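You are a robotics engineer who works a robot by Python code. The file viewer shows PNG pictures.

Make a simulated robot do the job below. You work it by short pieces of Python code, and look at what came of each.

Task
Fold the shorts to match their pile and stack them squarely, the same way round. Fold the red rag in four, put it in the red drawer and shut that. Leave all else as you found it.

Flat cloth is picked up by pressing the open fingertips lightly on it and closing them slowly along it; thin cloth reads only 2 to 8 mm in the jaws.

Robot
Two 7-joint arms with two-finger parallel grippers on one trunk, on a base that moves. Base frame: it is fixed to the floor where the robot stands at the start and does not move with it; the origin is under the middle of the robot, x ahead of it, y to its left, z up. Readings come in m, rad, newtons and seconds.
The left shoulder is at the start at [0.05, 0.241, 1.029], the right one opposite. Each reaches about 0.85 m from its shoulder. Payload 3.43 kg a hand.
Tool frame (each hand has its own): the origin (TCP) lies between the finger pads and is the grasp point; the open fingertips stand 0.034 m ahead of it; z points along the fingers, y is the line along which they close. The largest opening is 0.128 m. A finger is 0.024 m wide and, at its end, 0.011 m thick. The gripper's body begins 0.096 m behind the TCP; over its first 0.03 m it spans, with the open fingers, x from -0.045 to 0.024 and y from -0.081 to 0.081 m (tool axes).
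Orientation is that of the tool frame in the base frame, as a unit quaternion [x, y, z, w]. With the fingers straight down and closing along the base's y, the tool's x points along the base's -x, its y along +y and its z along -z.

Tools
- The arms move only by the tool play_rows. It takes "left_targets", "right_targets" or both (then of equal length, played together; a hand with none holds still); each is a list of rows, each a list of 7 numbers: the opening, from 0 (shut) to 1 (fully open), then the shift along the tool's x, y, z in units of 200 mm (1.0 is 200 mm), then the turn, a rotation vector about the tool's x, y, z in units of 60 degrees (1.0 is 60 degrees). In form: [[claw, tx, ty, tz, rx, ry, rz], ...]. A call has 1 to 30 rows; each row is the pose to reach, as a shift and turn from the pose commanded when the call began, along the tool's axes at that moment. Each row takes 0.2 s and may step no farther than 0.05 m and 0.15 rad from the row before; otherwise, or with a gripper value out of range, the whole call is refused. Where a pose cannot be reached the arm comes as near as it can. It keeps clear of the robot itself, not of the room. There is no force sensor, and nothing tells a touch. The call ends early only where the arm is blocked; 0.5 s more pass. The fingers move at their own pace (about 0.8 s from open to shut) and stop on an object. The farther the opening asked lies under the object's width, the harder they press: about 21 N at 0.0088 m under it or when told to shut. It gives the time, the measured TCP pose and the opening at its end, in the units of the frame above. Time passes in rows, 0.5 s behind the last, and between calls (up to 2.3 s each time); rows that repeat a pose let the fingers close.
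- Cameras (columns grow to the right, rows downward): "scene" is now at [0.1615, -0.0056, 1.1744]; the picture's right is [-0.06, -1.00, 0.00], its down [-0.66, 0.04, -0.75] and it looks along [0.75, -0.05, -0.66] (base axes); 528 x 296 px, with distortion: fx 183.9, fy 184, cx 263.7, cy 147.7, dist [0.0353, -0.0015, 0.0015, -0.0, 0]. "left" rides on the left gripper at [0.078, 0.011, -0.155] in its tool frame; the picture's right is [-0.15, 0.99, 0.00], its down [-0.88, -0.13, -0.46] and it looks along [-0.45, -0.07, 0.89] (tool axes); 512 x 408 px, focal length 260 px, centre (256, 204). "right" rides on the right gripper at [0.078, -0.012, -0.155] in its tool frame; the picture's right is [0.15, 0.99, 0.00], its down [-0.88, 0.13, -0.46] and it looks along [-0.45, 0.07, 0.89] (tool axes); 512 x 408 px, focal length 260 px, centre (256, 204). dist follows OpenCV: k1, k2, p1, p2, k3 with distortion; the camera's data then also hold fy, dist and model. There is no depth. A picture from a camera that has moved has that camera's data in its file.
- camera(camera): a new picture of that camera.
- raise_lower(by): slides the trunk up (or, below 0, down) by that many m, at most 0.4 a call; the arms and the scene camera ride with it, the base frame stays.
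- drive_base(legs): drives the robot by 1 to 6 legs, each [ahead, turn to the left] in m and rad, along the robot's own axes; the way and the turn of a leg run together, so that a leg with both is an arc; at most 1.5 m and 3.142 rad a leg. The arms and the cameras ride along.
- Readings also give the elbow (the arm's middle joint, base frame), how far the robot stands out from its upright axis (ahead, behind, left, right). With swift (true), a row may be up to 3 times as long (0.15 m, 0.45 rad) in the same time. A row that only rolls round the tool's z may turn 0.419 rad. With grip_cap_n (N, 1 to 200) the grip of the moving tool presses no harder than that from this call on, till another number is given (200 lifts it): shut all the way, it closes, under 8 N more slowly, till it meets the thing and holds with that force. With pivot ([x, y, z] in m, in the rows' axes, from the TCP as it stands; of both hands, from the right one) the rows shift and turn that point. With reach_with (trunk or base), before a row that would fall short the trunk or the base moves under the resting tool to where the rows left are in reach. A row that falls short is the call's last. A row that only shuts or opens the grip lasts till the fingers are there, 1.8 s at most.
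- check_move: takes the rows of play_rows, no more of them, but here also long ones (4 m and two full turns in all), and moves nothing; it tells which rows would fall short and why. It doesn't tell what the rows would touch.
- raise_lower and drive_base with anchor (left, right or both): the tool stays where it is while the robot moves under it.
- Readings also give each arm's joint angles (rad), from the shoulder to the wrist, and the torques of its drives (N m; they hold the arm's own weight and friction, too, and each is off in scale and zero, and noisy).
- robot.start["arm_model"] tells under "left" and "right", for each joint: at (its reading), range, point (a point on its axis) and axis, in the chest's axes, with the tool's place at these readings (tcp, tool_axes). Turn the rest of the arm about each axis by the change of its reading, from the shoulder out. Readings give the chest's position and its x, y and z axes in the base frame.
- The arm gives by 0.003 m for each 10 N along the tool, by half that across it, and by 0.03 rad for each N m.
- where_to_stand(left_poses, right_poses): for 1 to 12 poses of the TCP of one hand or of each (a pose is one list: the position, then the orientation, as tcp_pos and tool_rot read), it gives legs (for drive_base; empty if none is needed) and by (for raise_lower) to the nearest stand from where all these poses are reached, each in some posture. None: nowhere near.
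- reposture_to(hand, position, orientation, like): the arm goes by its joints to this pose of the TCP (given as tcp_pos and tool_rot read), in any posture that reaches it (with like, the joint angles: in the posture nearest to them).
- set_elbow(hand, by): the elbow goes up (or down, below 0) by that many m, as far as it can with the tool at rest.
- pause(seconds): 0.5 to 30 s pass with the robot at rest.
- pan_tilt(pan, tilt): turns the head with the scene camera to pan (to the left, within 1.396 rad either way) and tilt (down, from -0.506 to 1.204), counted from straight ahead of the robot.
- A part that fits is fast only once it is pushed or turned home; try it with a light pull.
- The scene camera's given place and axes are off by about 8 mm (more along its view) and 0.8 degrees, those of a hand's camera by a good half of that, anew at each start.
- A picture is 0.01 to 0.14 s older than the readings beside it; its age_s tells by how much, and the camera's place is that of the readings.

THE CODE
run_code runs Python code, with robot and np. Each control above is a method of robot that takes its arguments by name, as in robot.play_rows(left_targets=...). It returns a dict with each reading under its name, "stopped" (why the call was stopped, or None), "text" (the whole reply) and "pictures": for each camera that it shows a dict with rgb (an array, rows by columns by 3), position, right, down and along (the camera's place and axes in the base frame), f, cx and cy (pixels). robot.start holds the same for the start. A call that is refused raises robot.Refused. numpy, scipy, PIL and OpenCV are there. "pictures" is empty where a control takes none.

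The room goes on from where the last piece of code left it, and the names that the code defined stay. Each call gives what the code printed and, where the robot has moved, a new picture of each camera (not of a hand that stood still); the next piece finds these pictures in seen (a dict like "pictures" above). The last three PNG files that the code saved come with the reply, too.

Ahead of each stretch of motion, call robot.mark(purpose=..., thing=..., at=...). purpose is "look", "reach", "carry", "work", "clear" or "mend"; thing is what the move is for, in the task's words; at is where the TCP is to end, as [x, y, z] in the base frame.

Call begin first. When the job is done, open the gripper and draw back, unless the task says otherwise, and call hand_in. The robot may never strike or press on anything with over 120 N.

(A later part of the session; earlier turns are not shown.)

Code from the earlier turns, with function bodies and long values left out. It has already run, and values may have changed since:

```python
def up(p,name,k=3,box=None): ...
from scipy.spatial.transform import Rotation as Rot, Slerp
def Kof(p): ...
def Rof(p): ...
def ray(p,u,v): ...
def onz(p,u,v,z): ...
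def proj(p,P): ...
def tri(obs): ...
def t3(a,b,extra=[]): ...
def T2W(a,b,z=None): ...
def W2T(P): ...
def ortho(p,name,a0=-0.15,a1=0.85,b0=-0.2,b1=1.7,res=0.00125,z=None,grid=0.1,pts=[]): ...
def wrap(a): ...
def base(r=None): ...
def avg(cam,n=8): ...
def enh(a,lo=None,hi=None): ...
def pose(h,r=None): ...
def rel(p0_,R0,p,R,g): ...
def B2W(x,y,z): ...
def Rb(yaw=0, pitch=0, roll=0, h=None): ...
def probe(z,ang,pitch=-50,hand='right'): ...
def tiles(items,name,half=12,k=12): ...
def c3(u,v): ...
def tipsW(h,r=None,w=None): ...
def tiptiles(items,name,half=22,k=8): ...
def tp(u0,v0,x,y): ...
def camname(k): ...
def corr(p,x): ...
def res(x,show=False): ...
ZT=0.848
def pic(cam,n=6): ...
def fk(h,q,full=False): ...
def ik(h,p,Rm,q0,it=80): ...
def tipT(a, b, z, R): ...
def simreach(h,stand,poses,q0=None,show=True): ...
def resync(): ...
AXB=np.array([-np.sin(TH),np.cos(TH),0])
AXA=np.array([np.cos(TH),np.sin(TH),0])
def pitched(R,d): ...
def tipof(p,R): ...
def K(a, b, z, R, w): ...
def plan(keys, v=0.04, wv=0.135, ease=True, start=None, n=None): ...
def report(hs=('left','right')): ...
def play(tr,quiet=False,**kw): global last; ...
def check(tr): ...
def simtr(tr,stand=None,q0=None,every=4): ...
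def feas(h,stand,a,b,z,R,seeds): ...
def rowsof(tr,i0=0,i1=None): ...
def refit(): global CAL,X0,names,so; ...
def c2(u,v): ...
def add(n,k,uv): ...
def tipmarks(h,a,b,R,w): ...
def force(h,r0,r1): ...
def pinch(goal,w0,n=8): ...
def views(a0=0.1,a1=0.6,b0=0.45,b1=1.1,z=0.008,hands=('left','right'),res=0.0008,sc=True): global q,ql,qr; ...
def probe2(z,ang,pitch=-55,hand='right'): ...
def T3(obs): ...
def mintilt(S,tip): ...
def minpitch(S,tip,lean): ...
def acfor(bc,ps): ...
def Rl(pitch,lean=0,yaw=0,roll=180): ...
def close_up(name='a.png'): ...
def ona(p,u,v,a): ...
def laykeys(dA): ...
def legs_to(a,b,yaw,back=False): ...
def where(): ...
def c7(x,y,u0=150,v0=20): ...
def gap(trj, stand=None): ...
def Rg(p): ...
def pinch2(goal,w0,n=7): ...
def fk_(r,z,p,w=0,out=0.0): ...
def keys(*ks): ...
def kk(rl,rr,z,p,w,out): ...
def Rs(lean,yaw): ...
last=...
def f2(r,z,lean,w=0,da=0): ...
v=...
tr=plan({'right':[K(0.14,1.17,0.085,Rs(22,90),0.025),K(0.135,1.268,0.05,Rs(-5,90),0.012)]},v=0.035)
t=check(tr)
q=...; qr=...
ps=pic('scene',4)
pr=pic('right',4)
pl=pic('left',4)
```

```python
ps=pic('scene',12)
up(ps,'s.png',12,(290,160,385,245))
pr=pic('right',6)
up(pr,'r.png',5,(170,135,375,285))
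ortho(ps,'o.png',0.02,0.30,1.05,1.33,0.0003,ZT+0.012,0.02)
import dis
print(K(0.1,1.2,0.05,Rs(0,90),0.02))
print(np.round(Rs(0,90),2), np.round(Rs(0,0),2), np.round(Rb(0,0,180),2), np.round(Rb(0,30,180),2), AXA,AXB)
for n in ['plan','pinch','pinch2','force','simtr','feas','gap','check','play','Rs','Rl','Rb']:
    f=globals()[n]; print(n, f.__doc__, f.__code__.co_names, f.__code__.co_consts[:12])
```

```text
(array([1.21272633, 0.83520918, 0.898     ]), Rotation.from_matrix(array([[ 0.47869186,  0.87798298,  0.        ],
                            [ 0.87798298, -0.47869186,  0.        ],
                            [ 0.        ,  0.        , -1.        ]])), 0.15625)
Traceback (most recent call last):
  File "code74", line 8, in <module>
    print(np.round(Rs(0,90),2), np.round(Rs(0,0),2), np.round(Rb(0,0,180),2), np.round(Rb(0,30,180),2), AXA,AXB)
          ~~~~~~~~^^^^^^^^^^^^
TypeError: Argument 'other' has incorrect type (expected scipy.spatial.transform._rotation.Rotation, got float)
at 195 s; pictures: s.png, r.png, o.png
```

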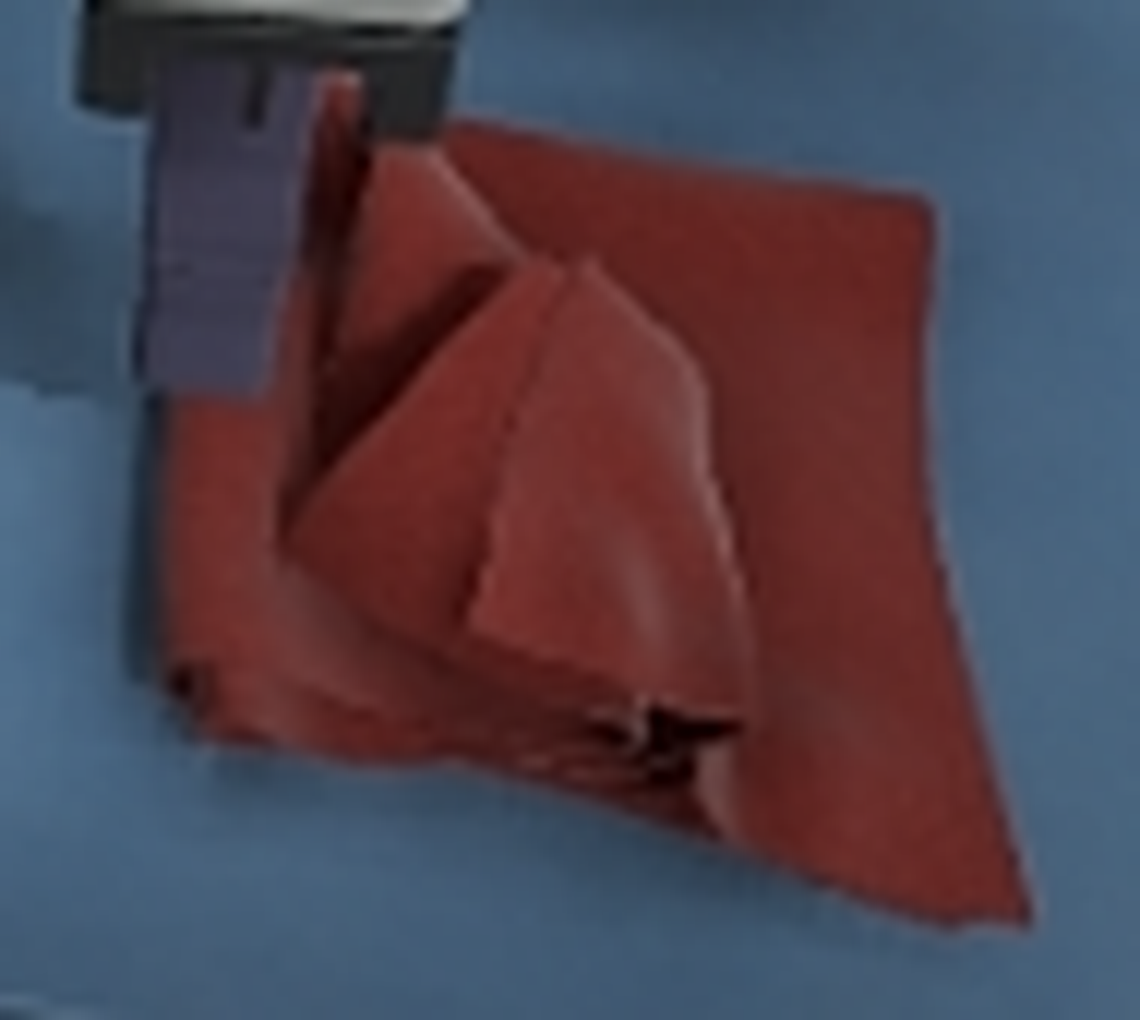

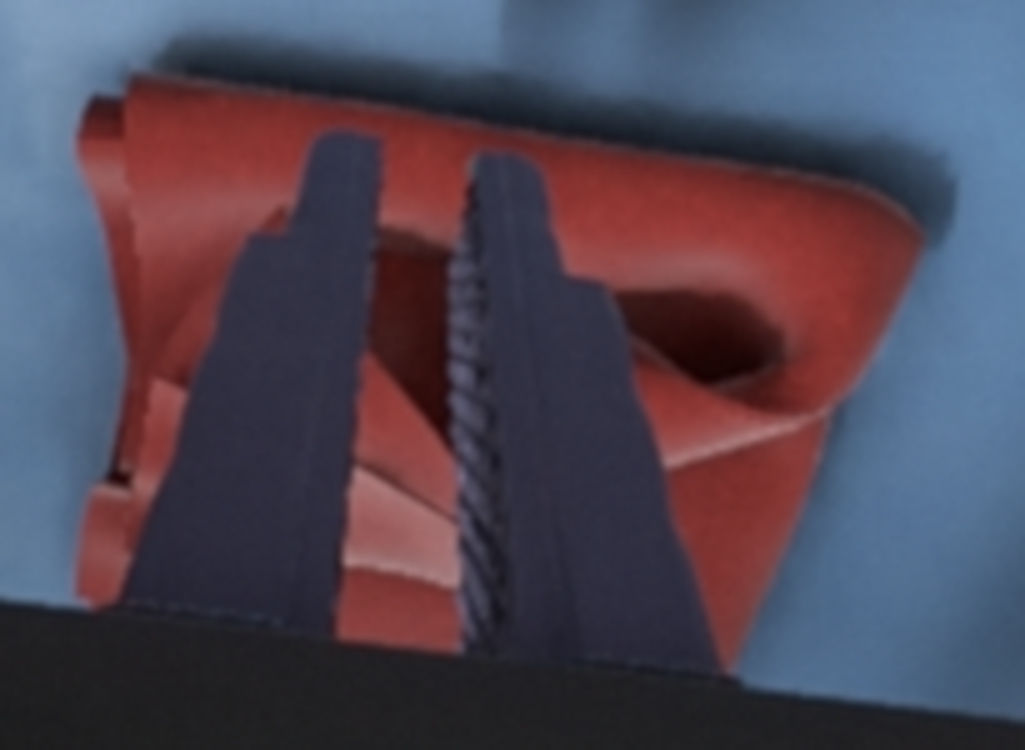

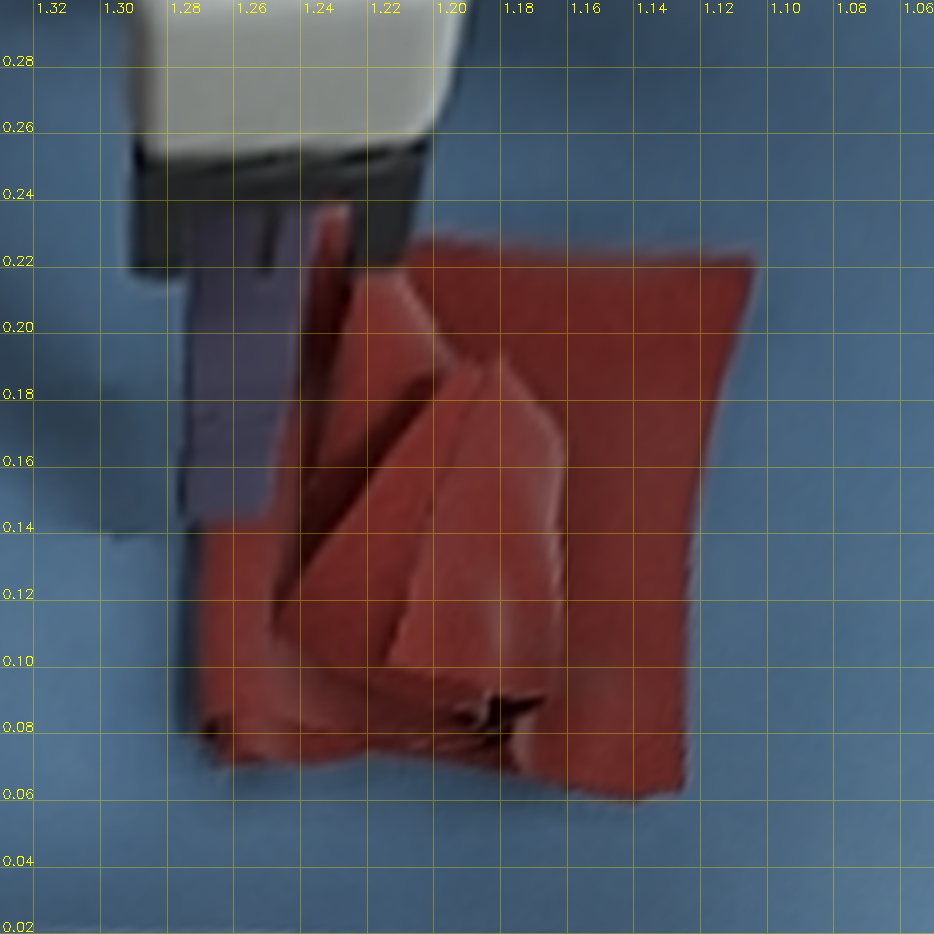

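```python
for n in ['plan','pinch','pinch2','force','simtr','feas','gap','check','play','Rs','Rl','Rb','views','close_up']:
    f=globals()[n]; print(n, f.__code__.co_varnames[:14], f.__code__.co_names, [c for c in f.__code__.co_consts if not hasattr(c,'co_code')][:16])
for nm,R_ in [('Rs(0,90)',Rs(0,90)),('Rs(0,0)',Rs(0,0)),('Rs(20,0)',Rs(20,0)),('Rb(0,0,180)',Rb(0,0,180)),('Rb(0,30,180)',Rb(0,30,180)),('Rl(30,0,0)',Rl(30,0,0))]:
    M=R_.as_matrix(); B=np.array([AXA,AXB,[0,0,1]]); print(nm,'x',np.round(B@M[:,0],2),'y',np.round(B@M[:,1],2),'z',np.round(B@M[:,2],2))
tr=plan({'right':[K(0.125,1.262,0.020,Rs(0,90),0.012),K(0.125,1.258,0.0115,Rs(0,90),0.012),K(0.138,1.20,0.0115,Rs(0,90),0.045)]},v=0.015)
print(type(tr),{k:len(v) for k,v in tr.items()}); print(tr['right'][0])
print(check(tr))
```

```text
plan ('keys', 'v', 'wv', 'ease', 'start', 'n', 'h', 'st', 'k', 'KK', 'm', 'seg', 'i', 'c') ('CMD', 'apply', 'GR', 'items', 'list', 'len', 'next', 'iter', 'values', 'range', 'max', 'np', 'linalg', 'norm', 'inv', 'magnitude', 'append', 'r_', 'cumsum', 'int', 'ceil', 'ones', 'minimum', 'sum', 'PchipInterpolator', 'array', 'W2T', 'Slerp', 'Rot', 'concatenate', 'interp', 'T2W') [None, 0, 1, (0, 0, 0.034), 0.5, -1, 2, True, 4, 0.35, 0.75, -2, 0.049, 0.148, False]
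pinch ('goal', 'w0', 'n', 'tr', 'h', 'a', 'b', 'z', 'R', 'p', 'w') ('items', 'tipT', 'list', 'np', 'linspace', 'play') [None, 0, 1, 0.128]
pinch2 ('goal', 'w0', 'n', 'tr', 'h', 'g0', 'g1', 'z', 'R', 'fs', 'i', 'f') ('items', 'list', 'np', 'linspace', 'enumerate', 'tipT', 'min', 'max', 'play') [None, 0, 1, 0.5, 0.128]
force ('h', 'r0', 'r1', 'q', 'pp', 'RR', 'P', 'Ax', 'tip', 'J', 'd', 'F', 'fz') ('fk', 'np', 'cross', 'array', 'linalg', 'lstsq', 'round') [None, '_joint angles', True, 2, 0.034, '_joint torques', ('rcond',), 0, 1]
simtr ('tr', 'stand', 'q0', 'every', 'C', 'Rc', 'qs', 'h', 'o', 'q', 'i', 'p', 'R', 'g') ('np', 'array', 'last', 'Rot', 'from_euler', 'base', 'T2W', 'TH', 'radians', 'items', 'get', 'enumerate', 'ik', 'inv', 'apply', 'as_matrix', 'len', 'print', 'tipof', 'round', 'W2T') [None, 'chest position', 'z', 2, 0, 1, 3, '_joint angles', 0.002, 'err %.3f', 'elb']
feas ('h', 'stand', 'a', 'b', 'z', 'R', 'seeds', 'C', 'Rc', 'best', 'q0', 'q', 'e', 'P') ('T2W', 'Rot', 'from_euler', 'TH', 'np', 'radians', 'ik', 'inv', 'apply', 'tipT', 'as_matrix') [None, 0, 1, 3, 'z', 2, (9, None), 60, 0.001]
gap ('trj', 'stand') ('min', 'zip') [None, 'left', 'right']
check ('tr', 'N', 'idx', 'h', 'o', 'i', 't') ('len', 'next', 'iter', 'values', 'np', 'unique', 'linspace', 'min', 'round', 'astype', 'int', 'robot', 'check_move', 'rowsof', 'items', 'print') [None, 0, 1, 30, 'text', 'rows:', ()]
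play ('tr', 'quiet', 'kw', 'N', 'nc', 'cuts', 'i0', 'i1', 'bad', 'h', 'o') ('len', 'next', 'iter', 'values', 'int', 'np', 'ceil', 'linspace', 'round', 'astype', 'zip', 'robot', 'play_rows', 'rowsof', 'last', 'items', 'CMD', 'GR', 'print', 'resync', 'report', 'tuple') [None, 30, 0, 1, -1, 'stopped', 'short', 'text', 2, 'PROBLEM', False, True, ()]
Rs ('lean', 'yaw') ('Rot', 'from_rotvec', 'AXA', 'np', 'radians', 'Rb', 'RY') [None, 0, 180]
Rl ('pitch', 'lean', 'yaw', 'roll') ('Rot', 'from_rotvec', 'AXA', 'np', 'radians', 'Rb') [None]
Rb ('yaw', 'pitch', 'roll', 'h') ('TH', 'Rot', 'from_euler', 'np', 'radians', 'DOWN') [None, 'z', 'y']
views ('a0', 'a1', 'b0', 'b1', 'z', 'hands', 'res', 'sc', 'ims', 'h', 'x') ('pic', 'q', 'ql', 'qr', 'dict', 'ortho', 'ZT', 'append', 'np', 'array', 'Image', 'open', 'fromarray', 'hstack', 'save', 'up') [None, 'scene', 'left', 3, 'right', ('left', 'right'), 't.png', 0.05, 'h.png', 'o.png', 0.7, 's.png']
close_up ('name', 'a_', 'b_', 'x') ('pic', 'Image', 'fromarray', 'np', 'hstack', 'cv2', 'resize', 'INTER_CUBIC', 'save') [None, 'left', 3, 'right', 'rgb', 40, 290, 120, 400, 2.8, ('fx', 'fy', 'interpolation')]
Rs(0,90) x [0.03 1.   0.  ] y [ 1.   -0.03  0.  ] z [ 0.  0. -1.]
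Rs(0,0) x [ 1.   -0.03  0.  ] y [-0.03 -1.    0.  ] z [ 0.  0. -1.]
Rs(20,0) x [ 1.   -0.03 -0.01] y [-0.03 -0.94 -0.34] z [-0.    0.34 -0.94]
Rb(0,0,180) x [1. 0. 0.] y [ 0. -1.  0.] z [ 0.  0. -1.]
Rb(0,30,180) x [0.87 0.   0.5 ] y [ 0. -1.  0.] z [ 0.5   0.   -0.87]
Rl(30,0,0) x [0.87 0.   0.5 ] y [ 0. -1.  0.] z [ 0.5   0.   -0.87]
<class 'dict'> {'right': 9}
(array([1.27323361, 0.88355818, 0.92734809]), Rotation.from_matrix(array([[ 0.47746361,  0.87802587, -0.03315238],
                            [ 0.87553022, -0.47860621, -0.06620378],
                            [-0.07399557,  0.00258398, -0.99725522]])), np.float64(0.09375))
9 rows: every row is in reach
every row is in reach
at 195 s; pictures: scene
```

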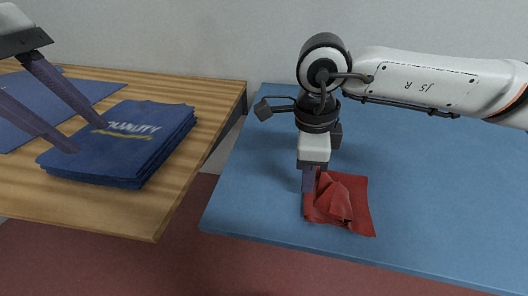

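```python
robot.mark(purpose="mend",thing="red rag: brush the turned-back corners flat",at=[float(x) for x in tipT(0.140,1.185,0.0115,Rs(0,90))])
tr=plan({'right':[K(0.126,1.264,0.022,Rs(0,90),0.012),K(0.125,1.259,0.012,Rs(0,90),0.012),K(0.127,1.245,0.0113,Rs(0,90),0.018),K(0.140,1.185,0.0113,Rs(0,90),0.058)]},v=0.012)
print(len(tr['right']))
play(tr)
ps=pic('scene',8)
up(ps,'s.png',10,(280,150,400,250))
pr=pic('right',4)
up(pr,'r.png',3,(100,60,420,300))
```

```text
12
right tip [0.1396 1.1851 0.0116] cmd [0.14   1.185  0.0113] open 0.0606 rot err 0.006 
   q [1.546, 0.813, -1.478, 2.016, -1.555, 1.641, -0.157] 
   tau [12.42, 0.65, 6.28, -0.74, 0.01, 0.12, 0.02]
at 198 s; pictures: scene, right, s.png, r.png
```

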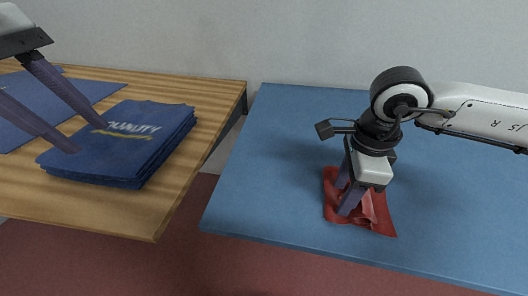

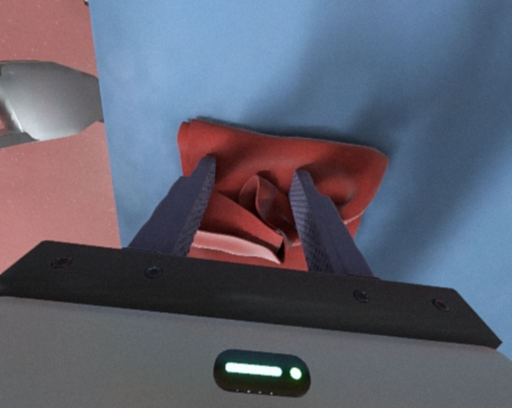

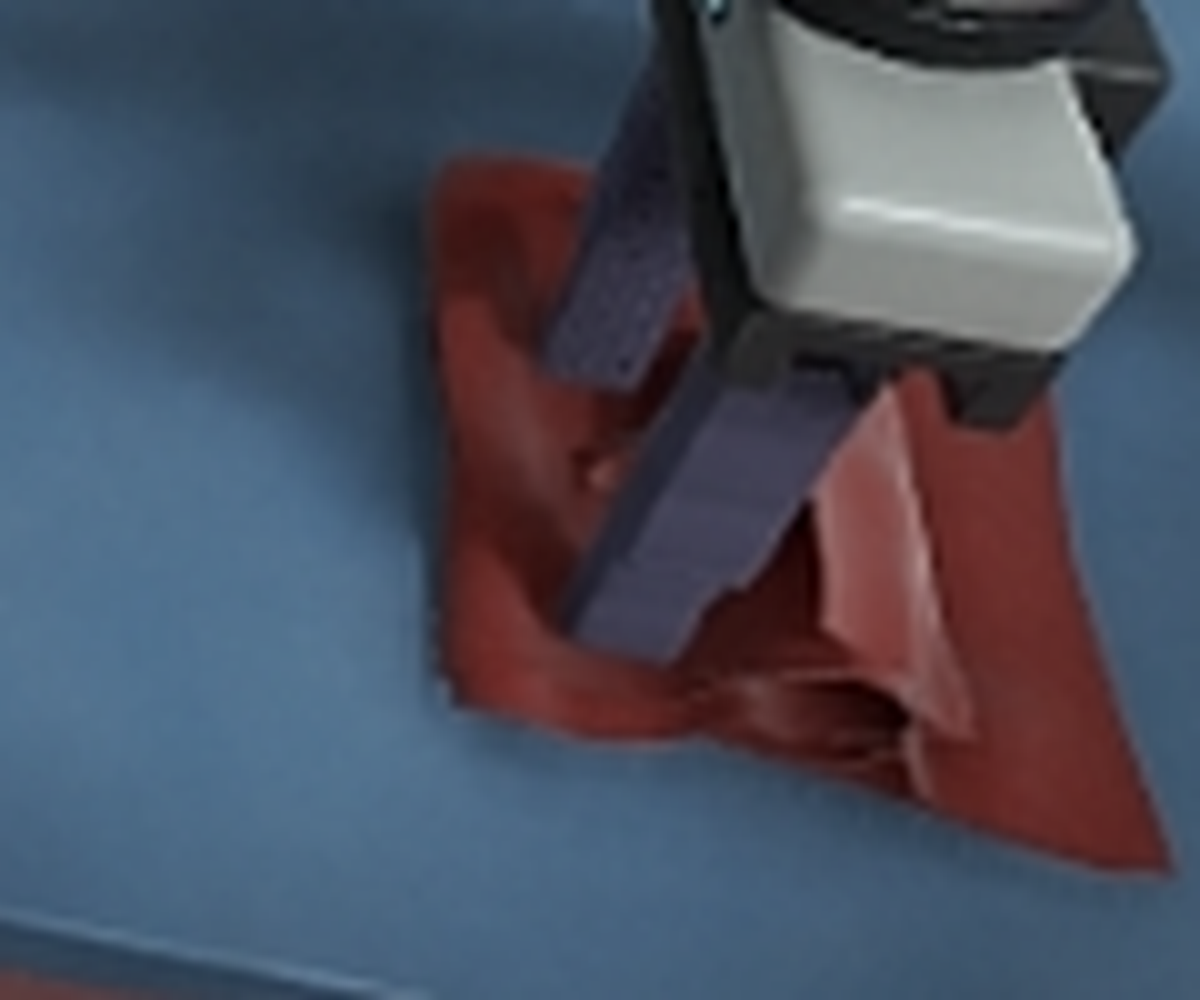

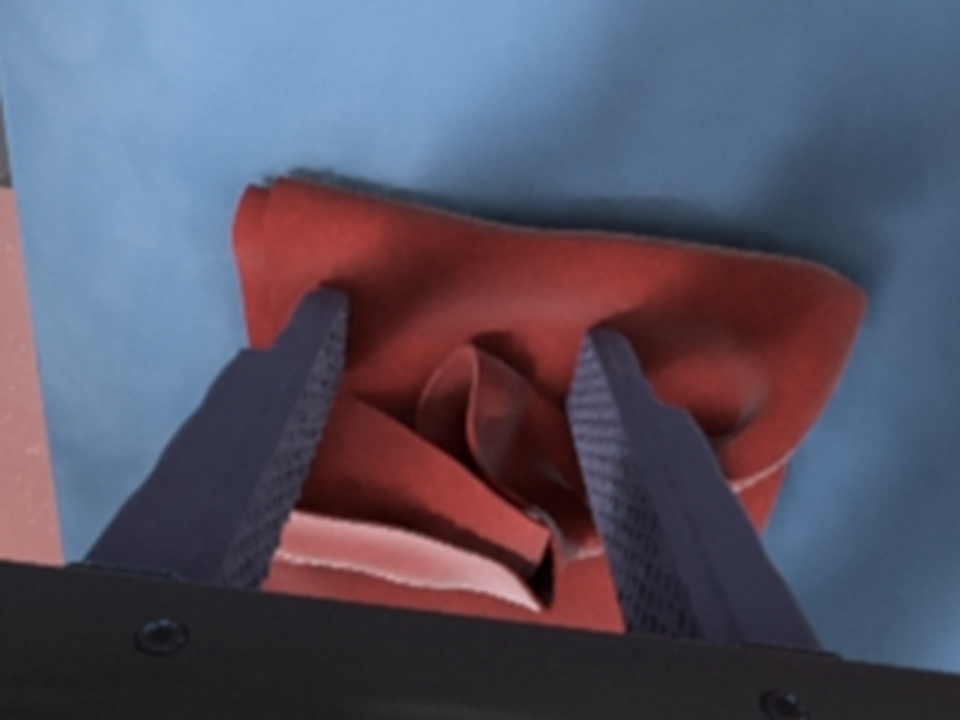

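```python
report()
ps=pic('scene',10); pr=pic('right',6)
ortho(ps,'o.png',0.02,0.30,1.02,1.30,0.0003,ZT+0.008,0.02)
ortho(pr,'o2.png',0.02,0.30,1.02,1.30,0.0003,ZT+0.012,0.02)
up(pr,'r.png',5,(165,105,405,285))
```

```text
left tip [0.0729 1.6659 0.1899] cmd [0.0728 1.6659 0.1896] open 0.0502 rot err 0.000 
   q [1.885, 1.131, -1.368, 1.684, -1.145, 1.868, -1.025] 
   tau [9.42, -3.41, 4.91, -0.49, 0.27, -0.34, 0.07]
right tip [0.1396 1.1851 0.0116] cmd [0.14   1.185  0.0113] open 0.0606 rot err 0.006 
   q [1.546, 0.813, -1.478, 2.016, -1.555, 1.641, -0.157] 
   tau [12.42, 0.65, 6.28, -0.74, 0.01, 0.12, 0.02]
at 198 s; pictures: o.png, o2.png, r.png
```

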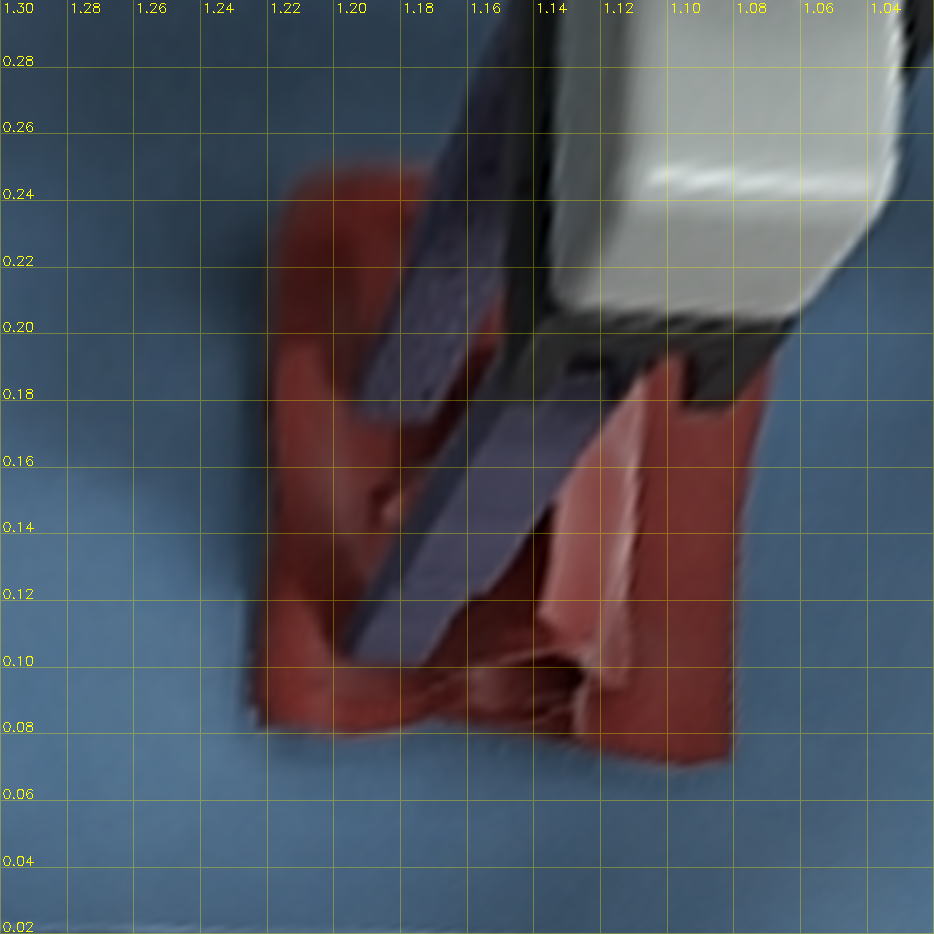

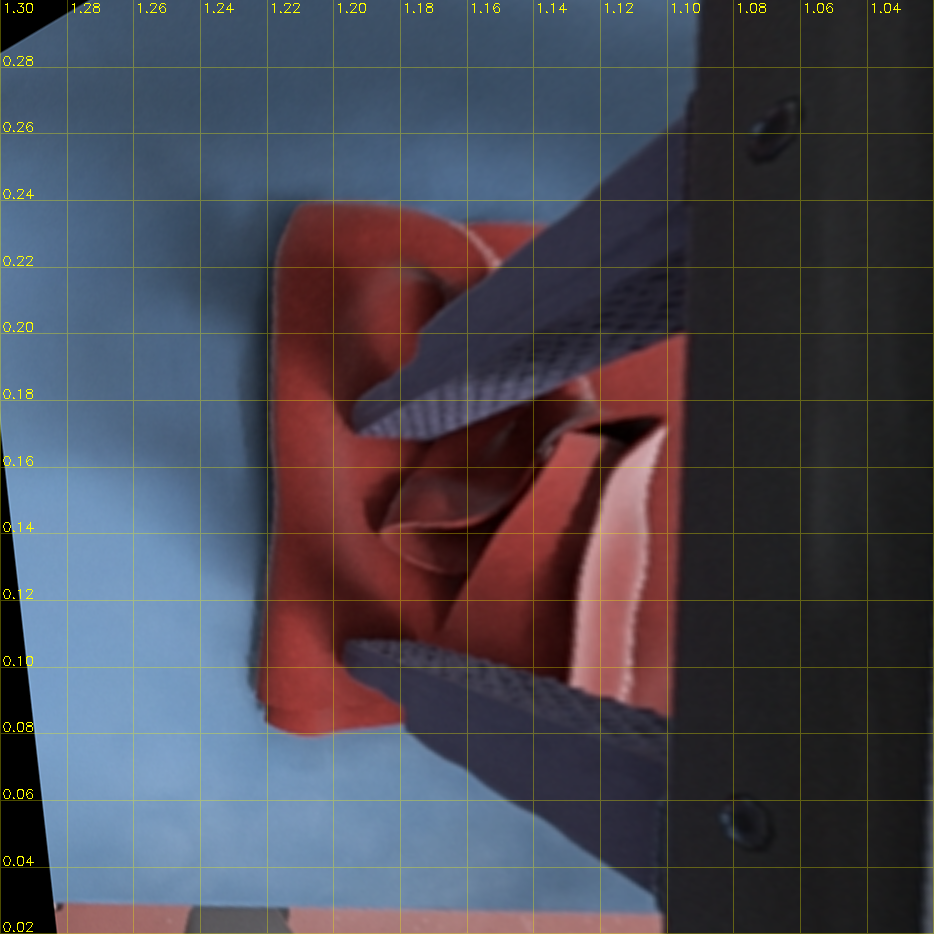

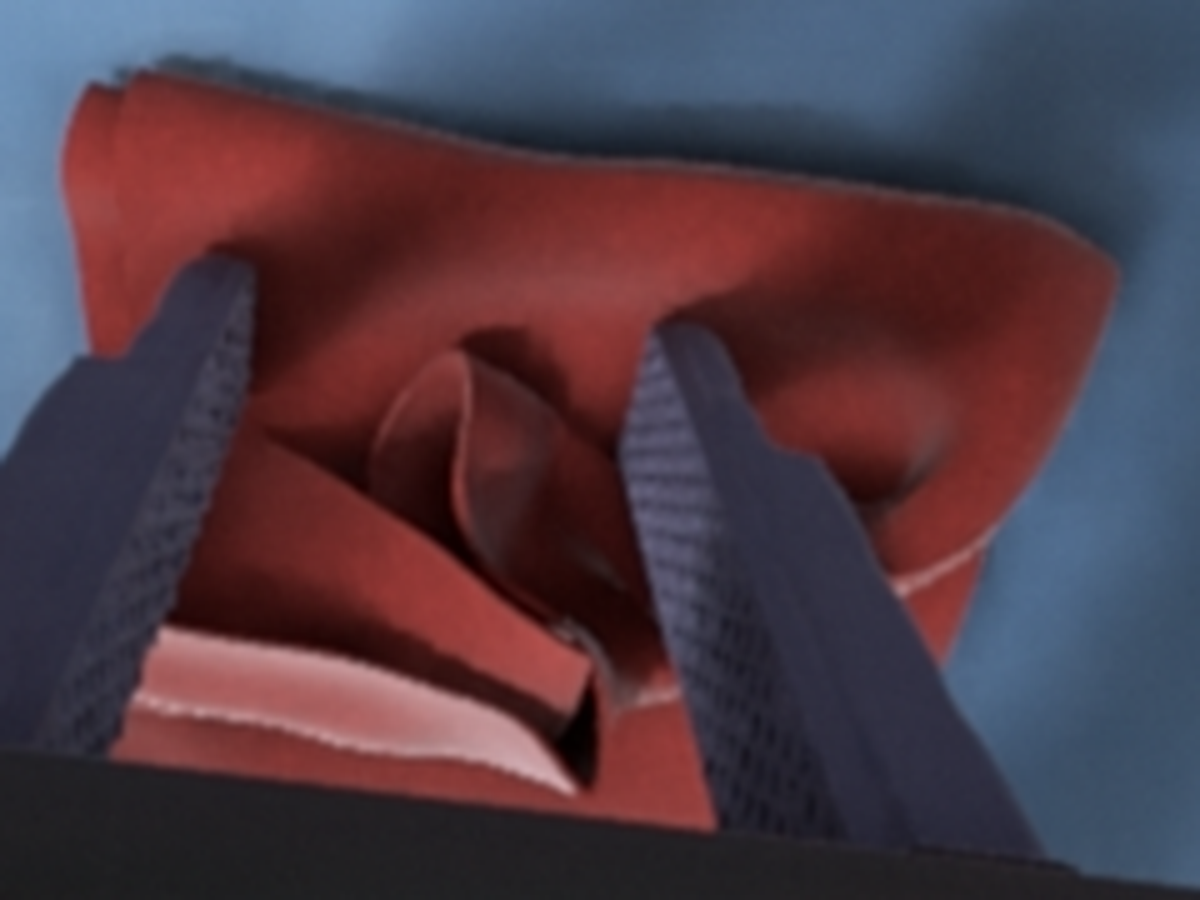

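```python
RH=Rot.from_rotvec(np.array(AXB)*np.radians(-40))*Rs(0,90)
B=np.array([AXA,AXB,[0,0,1]]); print(np.round(B@RH.as_matrix(),2))
RH1=Rot.from_rotvec(np.array(AXB)*np.radians(-8))*Rs(0,90)
RL=Rs(-4,0)
keys={'right':[K(0.148,1.160,0.020,Rs(0,90),0.07),K(0.158,1.115,0.05,Rs(0,90),0.075),K(0.17,1.02,0.10,RH1,0.07),K(0.19,0.91,0.12,RH,0.06)],
      'left':[K(0.078,1.64,0.19,Rs(-14,-82),0.05),K(0.095,1.56,0.18,Rs(-12,-66),0.048),K(0.13,1.40,0.14,Rs(-8,-33),0.042),K(0.16,1.235,0.07,RL,0.036)]}
tr=plan(keys,v=0.035)
print(len(tr['left']))
check(tr)
qs=simtr(tr,every=3)
try: print(gap(qs))
except Exception as e:
    try: print(gap(tr))
    except Exception as e2: print(e,e2)
for i in range(0,len(tr['left']),2):
    print(i,np.round(W2T(tipof(*tr['right'][i][:2])),3),np.round(W2T(tipof(*tr['left'][i][:2])),3))
print(last['text'])
```

```text
[[ 0.03  0.77  0.64]
 [ 1.   -0.03  0.  ]
 [ 0.02  0.64 -0.77]]
16
16 rows: every row is in reach
r 0 [0.14 1.17 0.01] err 0.000 [ 1.55  0.85 -1.47  2.01 -1.55  1.65 -0.19] elb [0.06 0.89 1.11]
r 3 [0.16 1.12 0.05] err 0.000 [ 1.61  0.99 -1.43  2.   -1.48  1.72 -0.34] elb [0.03 0.85 1.12]
r 6 [0.16 1.07 0.08] err 0.000 [ 1.66  1.15 -1.39  2.04 -1.48  1.76 -0.47] elb [-0.01  0.82  1.13]
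r 9 [0.17 1.01 0.1 ] err 0.000 [ 1.7   1.34 -1.34  2.09 -1.52  1.75 -0.61] elb [-0.06  0.79  1.13]
r 12 [0.18 0.95 0.12] err 0.000 [ 1.7   1.67 -1.33  2.28 -1.69  1.51 -0.76] elb [-0.16  0.76  1.11]
r 15 [0.19 0.91 0.12] err 0.000 [ 1.69  1.92 -1.4   2.35 -1.81  1.23 -0.88] elb [-0.23  0.76  1.1 ]
l 0 [0.07 1.66 0.19] err 0.000 [ 1.89  1.09 -1.38  1.68 -1.14  1.87 -0.96] elb [-0.18  1.83  1.16]
l 3 [0.09 1.57 0.18] err 0.000 [ 1.91  0.89 -1.43  1.73 -1.12  1.78 -0.44] elb [-0.13  1.8   1.18]
l 6 [0.11 1.48 0.16] err 0.000 [ 1.92  0.64 -1.5   1.72 -1.15  1.65  0.08] elb [-0.07  1.75  1.2 ]
l 9 [0.13 1.38 0.14] err 0.000 [ 1.93  0.35 -1.58  1.6  -1.17  1.55  0.53] elb [-0.02  1.68  1.21]
l 12 [0.15 1.3  0.1 ] err 0.000 [ 1.91  0.05 -1.66  1.39 -1.19  1.47  0.89] elb [0.01 1.59 1.21]
l 15 [0.16 1.23 0.07] err 0.000 [ 1.87 -0.18 -1.71  1.16 -1.19  1.45  1.09] elb [0.01 1.52 1.2 ]
0.3588605970155674
0 [-1.007  1.024  0.015] [-1.285  1.424  0.19 ]
2 [-0.981  0.995  0.035] [-1.25   1.38   0.187]
4 [-0.961  0.967  0.058] [-1.21   1.33   0.176]
6 [-0.941  0.937  0.08 ] [-1.17   1.281  0.162]
8 [-0.92   0.906  0.097] [-1.13   1.232  0.145]
10 [-0.898  0.875  0.108] [-1.093  1.184  0.124]
12 [-0.874  0.843  0.116] [-1.057  1.136  0.1  ]
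14 [-0.852  0.815  0.12 ] [-1.026  1.094  0.075]
clock: 198.1
left_tcp_pos: [1.3994, 1.2725, 1.0707]
left_tool_rot: [-0.53, 0.838, -0.089, -0.097]
left_opening: 0.0502
left_joint angles: [1.885, 1.131, -1.368, 1.684, -1.145, 1.868, -1.025]
left_joint torques: [9.42, -3.41, 4.91, -0.49, 0.27, -0.34, 0.07]
left_elbow: [1.236, 1.53, 1.161]
right_tcp_pos: [1.2413, 0.8041, 0.8936]
right_tool_rot: [0.861, 0.509, 0.002, 0.0]
right_opening: 0.0606
right_joint angles: [1.546, 0.813, -1.478, 2.016, -1.555, 1.641, -0.157]
right_joint torques: [12.42, 0.65, 6.28, -0.74, 0.01, 0.12, 0.02]
right_elbow: [1.042, 0.579, 1.107]
right joints allow a turn about the tool's z of: [3.142, -2.793]
trunk travel left (down, up): [-0.282, 0.119]
robot x, y, heading: [0.903, 1.092, -0.288]
stands out: [0.49, 0.28, 0.58, 0.51]
chest position: [0.9056, 1.0925, 1.1108]
chest axes: [[0.9581, -0.2864, 0.0], [0.2864, 0.9581, 0.0], [0.0, 0.0, 1.0]]
head pan, tilt: [0.0, 0.759]
at 198 s; pictures: scene
```

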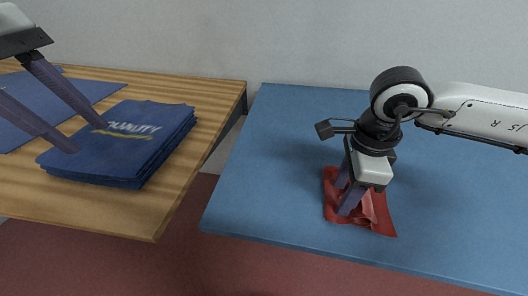

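```python
def RP(p,yaw=0):  # right hand, closing in the vertical plane, pitched p deg from straight down toward +a
    return Rot.from_euler('z',np.radians(yaw))*Rot.from_rotvec(np.array(AXB)*np.radians(-p))*Rb(90,0,180)
print(np.round(B@RP(40).as_matrix(),2))
keys={'right':[K(0.148,1.160,0.020,Rs(0,90),0.07),K(0.158,1.115,0.05,Rs(0,90),0.075),K(0.18,1.04,0.09,RP(10),0.07),K(0.23,0.96,0.12,RP(30),0.06)],
      'left':[K(0.078,1.64,0.19,Rs(-14,-82),0.05),K(0.095,1.56,0.18,Rs(-12,-66),0.048),K(0.13,1.40,0.14,Rs(-8,-33),0.042),K(0.16,1.235,0.07,RL,0.036)]}
tr=plan(keys,v=0.035)
print(gap(tr))
robot.mark(purpose="mend",thing="red rag: take it by the fold so the turned-back corners fall open",at=[float(x) for x in tipT(0.16,1.235,0.07,RL)])
play(tr)
ps=pic('scene',8); pl=pic('left',5)
ortho(ps,'o.png',0.02,0.30,1.0,1.28,0.0003,ZT+0.008,0.02)
ortho(pl,'o2.png',0.02,0.30,1.0,1.28,0.0003,ZT+0.012,0.02)
```

```text
[[-0.    0.77  0.64]
 [ 1.   -0.    0.  ]
 [ 0.    0.64 -0.77]]
0.3233386778771716
right tip [0.2294 0.9599 0.1199] cmd [0.23 0.96 0.12] open 0.06 rot err 0.005 
   q [1.651, 1.543, -1.323, 2.157, -1.759, 1.468, -0.791] 
   tau [6.97, -1.03, 6.06, -1.96, -0.42, -0.25, 0.02]
left tip [0.1603 1.2351 0.0698] cmd [0.16  1.235 0.07 ] open 0.0363 rot err 0.005 
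   q [1.861, -0.173, -1.702, 1.159, -1.204, 1.463, 1.098] 
   tau [13.47, 3.04, 4.55, -1.09, 0.11, -0.22, 0.04]
at 202 s; pictures: scene, right, left, o.png, o2.png
```

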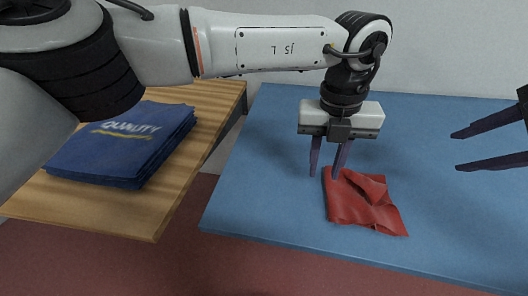

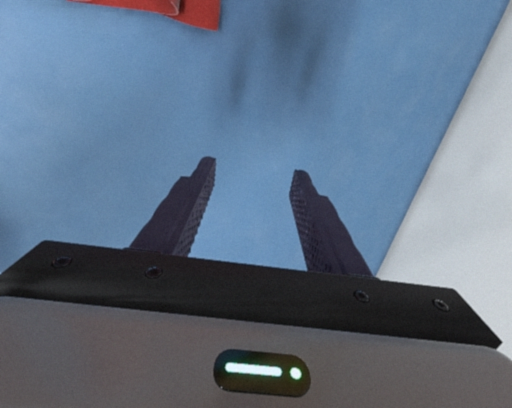

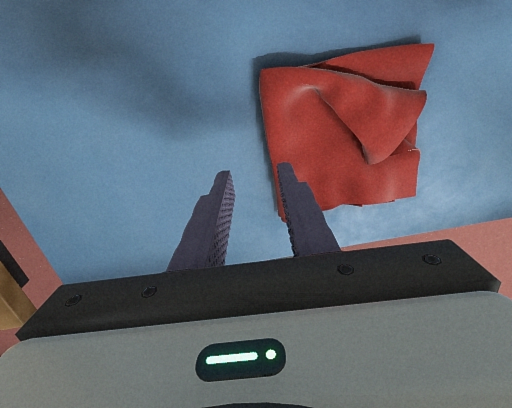

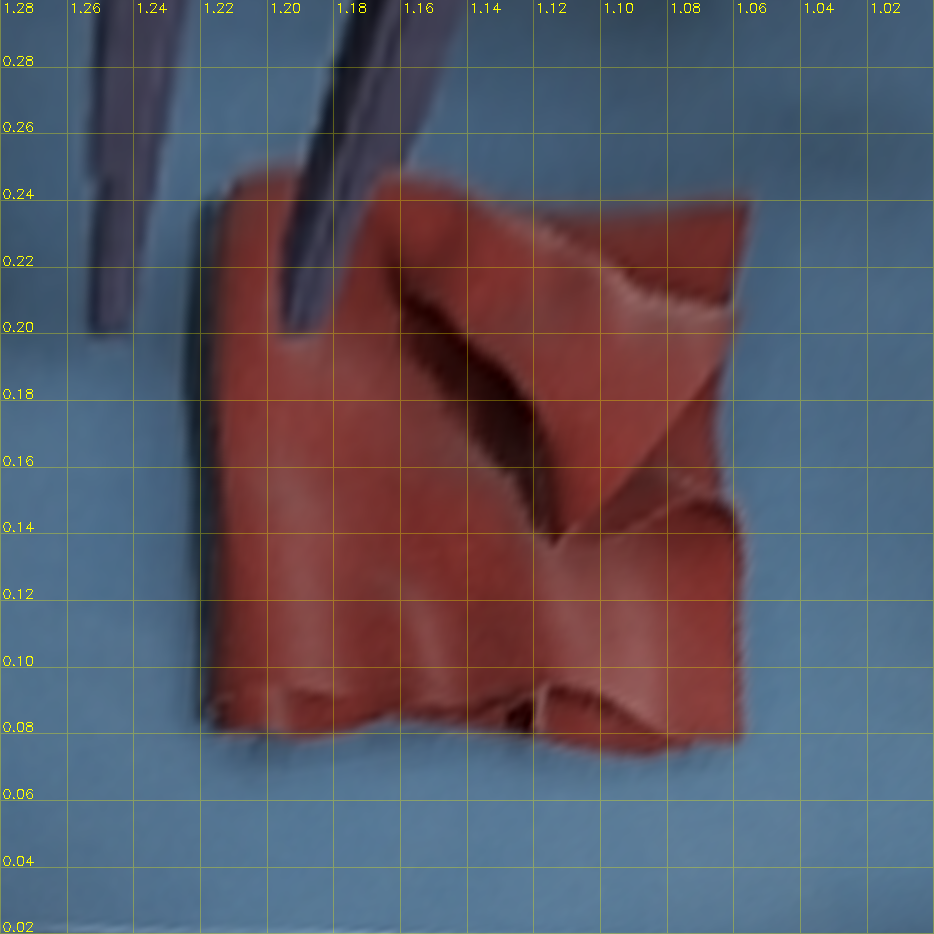

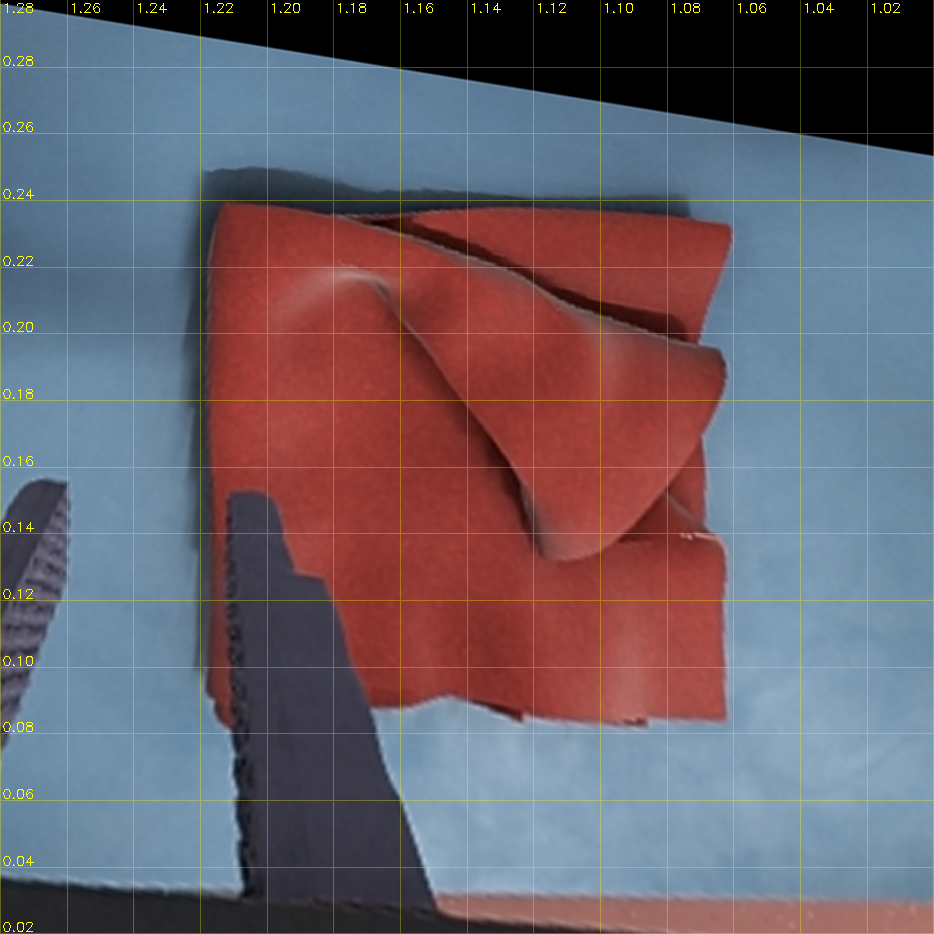

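```python
ps=pic('scene',12); pl=pic('left',6); pr=pic('right',6)
up(ps,'s.png',12,(315,160,415,245))
up(pl,'l.png',5,(240,30,450,235))
up(pr,'r.png',6,(50,0,240,60))
```

```text
at 202 s; pictures: s.png, l.png, r.png
```

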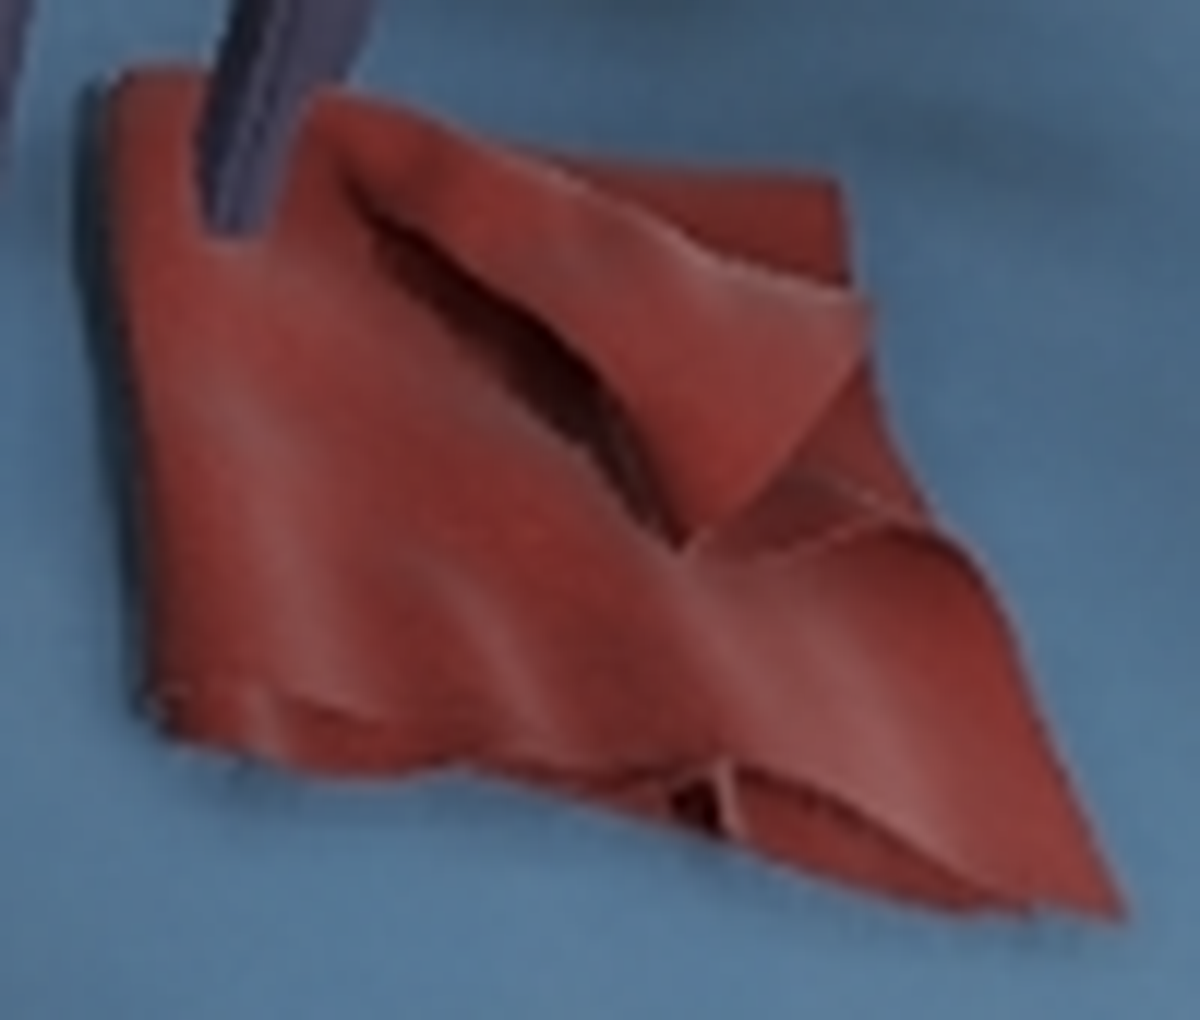

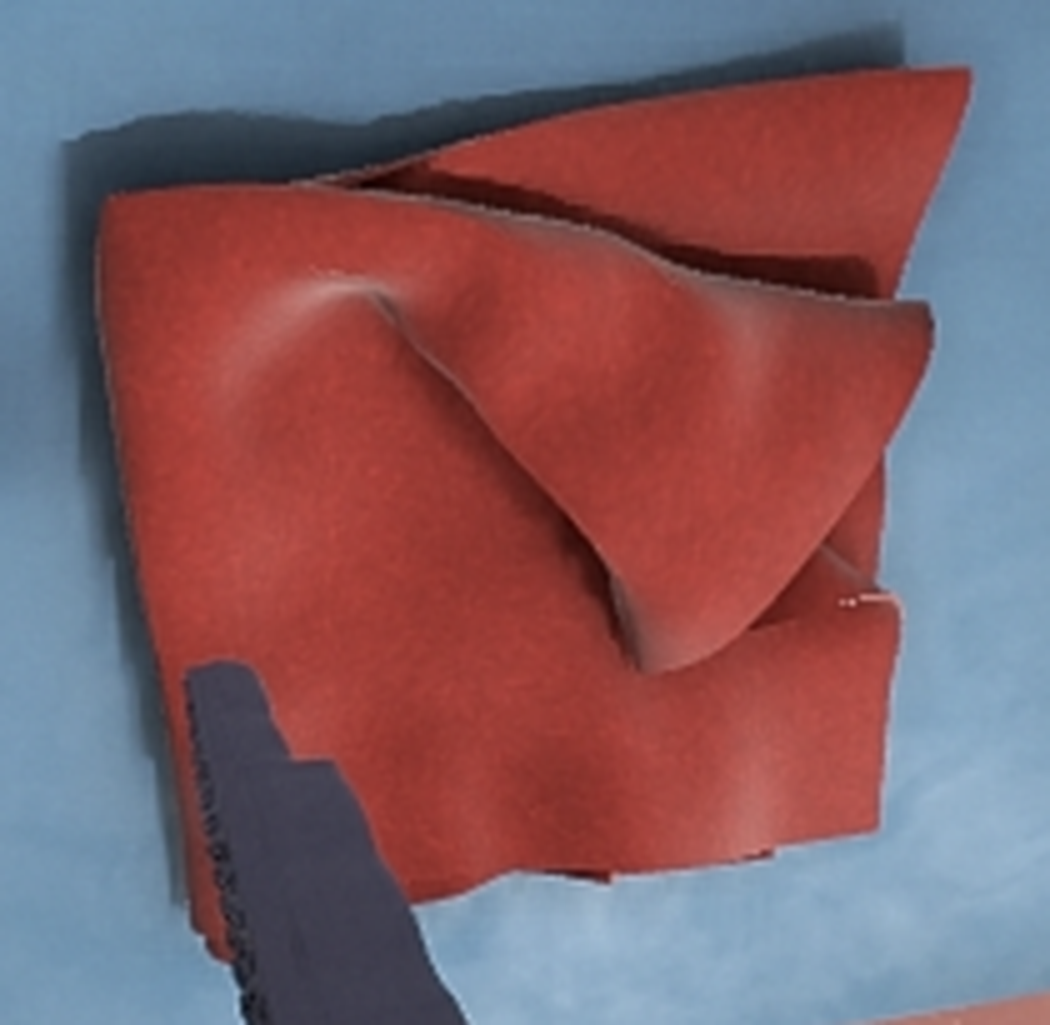

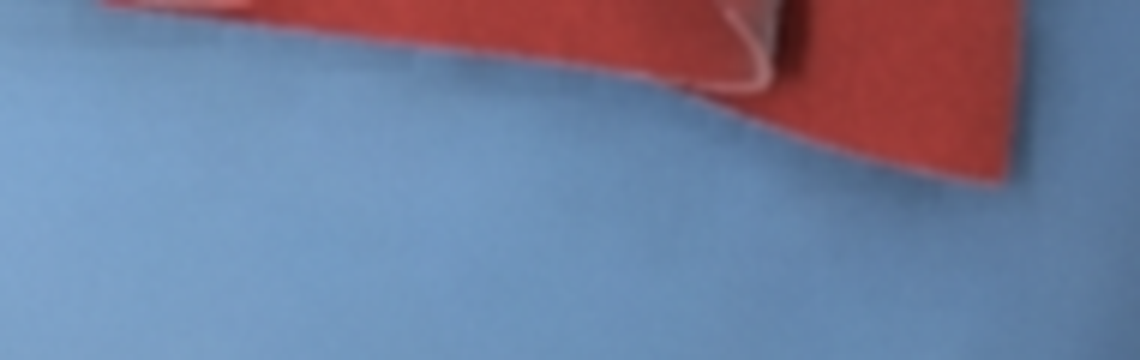

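```python
w0=0.042; bi=1.187; aa=0.161; zc=0.0038
robot.mark(purpose="reach",thing="red rag, at its fold",at=[float(x) for x in tipT(aa,bi+0.003,zc,RL)])
r0=dict(last)
tr=plan({'left':[K(aa,bi+w0/2+0.006,0.035,RL,w0),K(aa,bi+w0/2,0.015,RL,w0),K(aa,bi+w0/2,zc,RL,w0)]},v=0.016)
n=9
for i,f in enumerate(np.linspace(0,1,n+1)[1:]):
    w=w0*(1-f); wl=max(w0*(1-max(f-0.5/n,0)),0.006)
    tr['left'].append((tipT(aa,bi+wl/2,zc,RL),RL,w/0.128))
tr['left'].append((tipT(aa,bi+0.003,zc,RL),RL,0.0))
print(len(tr['left']))
play(tr)
ps=pic('scene',8); pl=pic('left',5)
up(ps,'s.png',10,(300,140,420,245))
up(pl,'l.png',3,(170,20,512,270))
```

```text
17
left tip [0.1621 1.1919 0.0054] cmd [0.161  1.19   0.0038] open 0.0114 rot err 0.005 
   q [1.639, -0.307, -1.63, 1.023, -1.447, 1.468, 1.115] 
   tau [11.99, 0.61, 3.97, -0.02, 0.12, -0.45, 0.03]
at 206 s; pictures: scene, left, s.png, l.png
```

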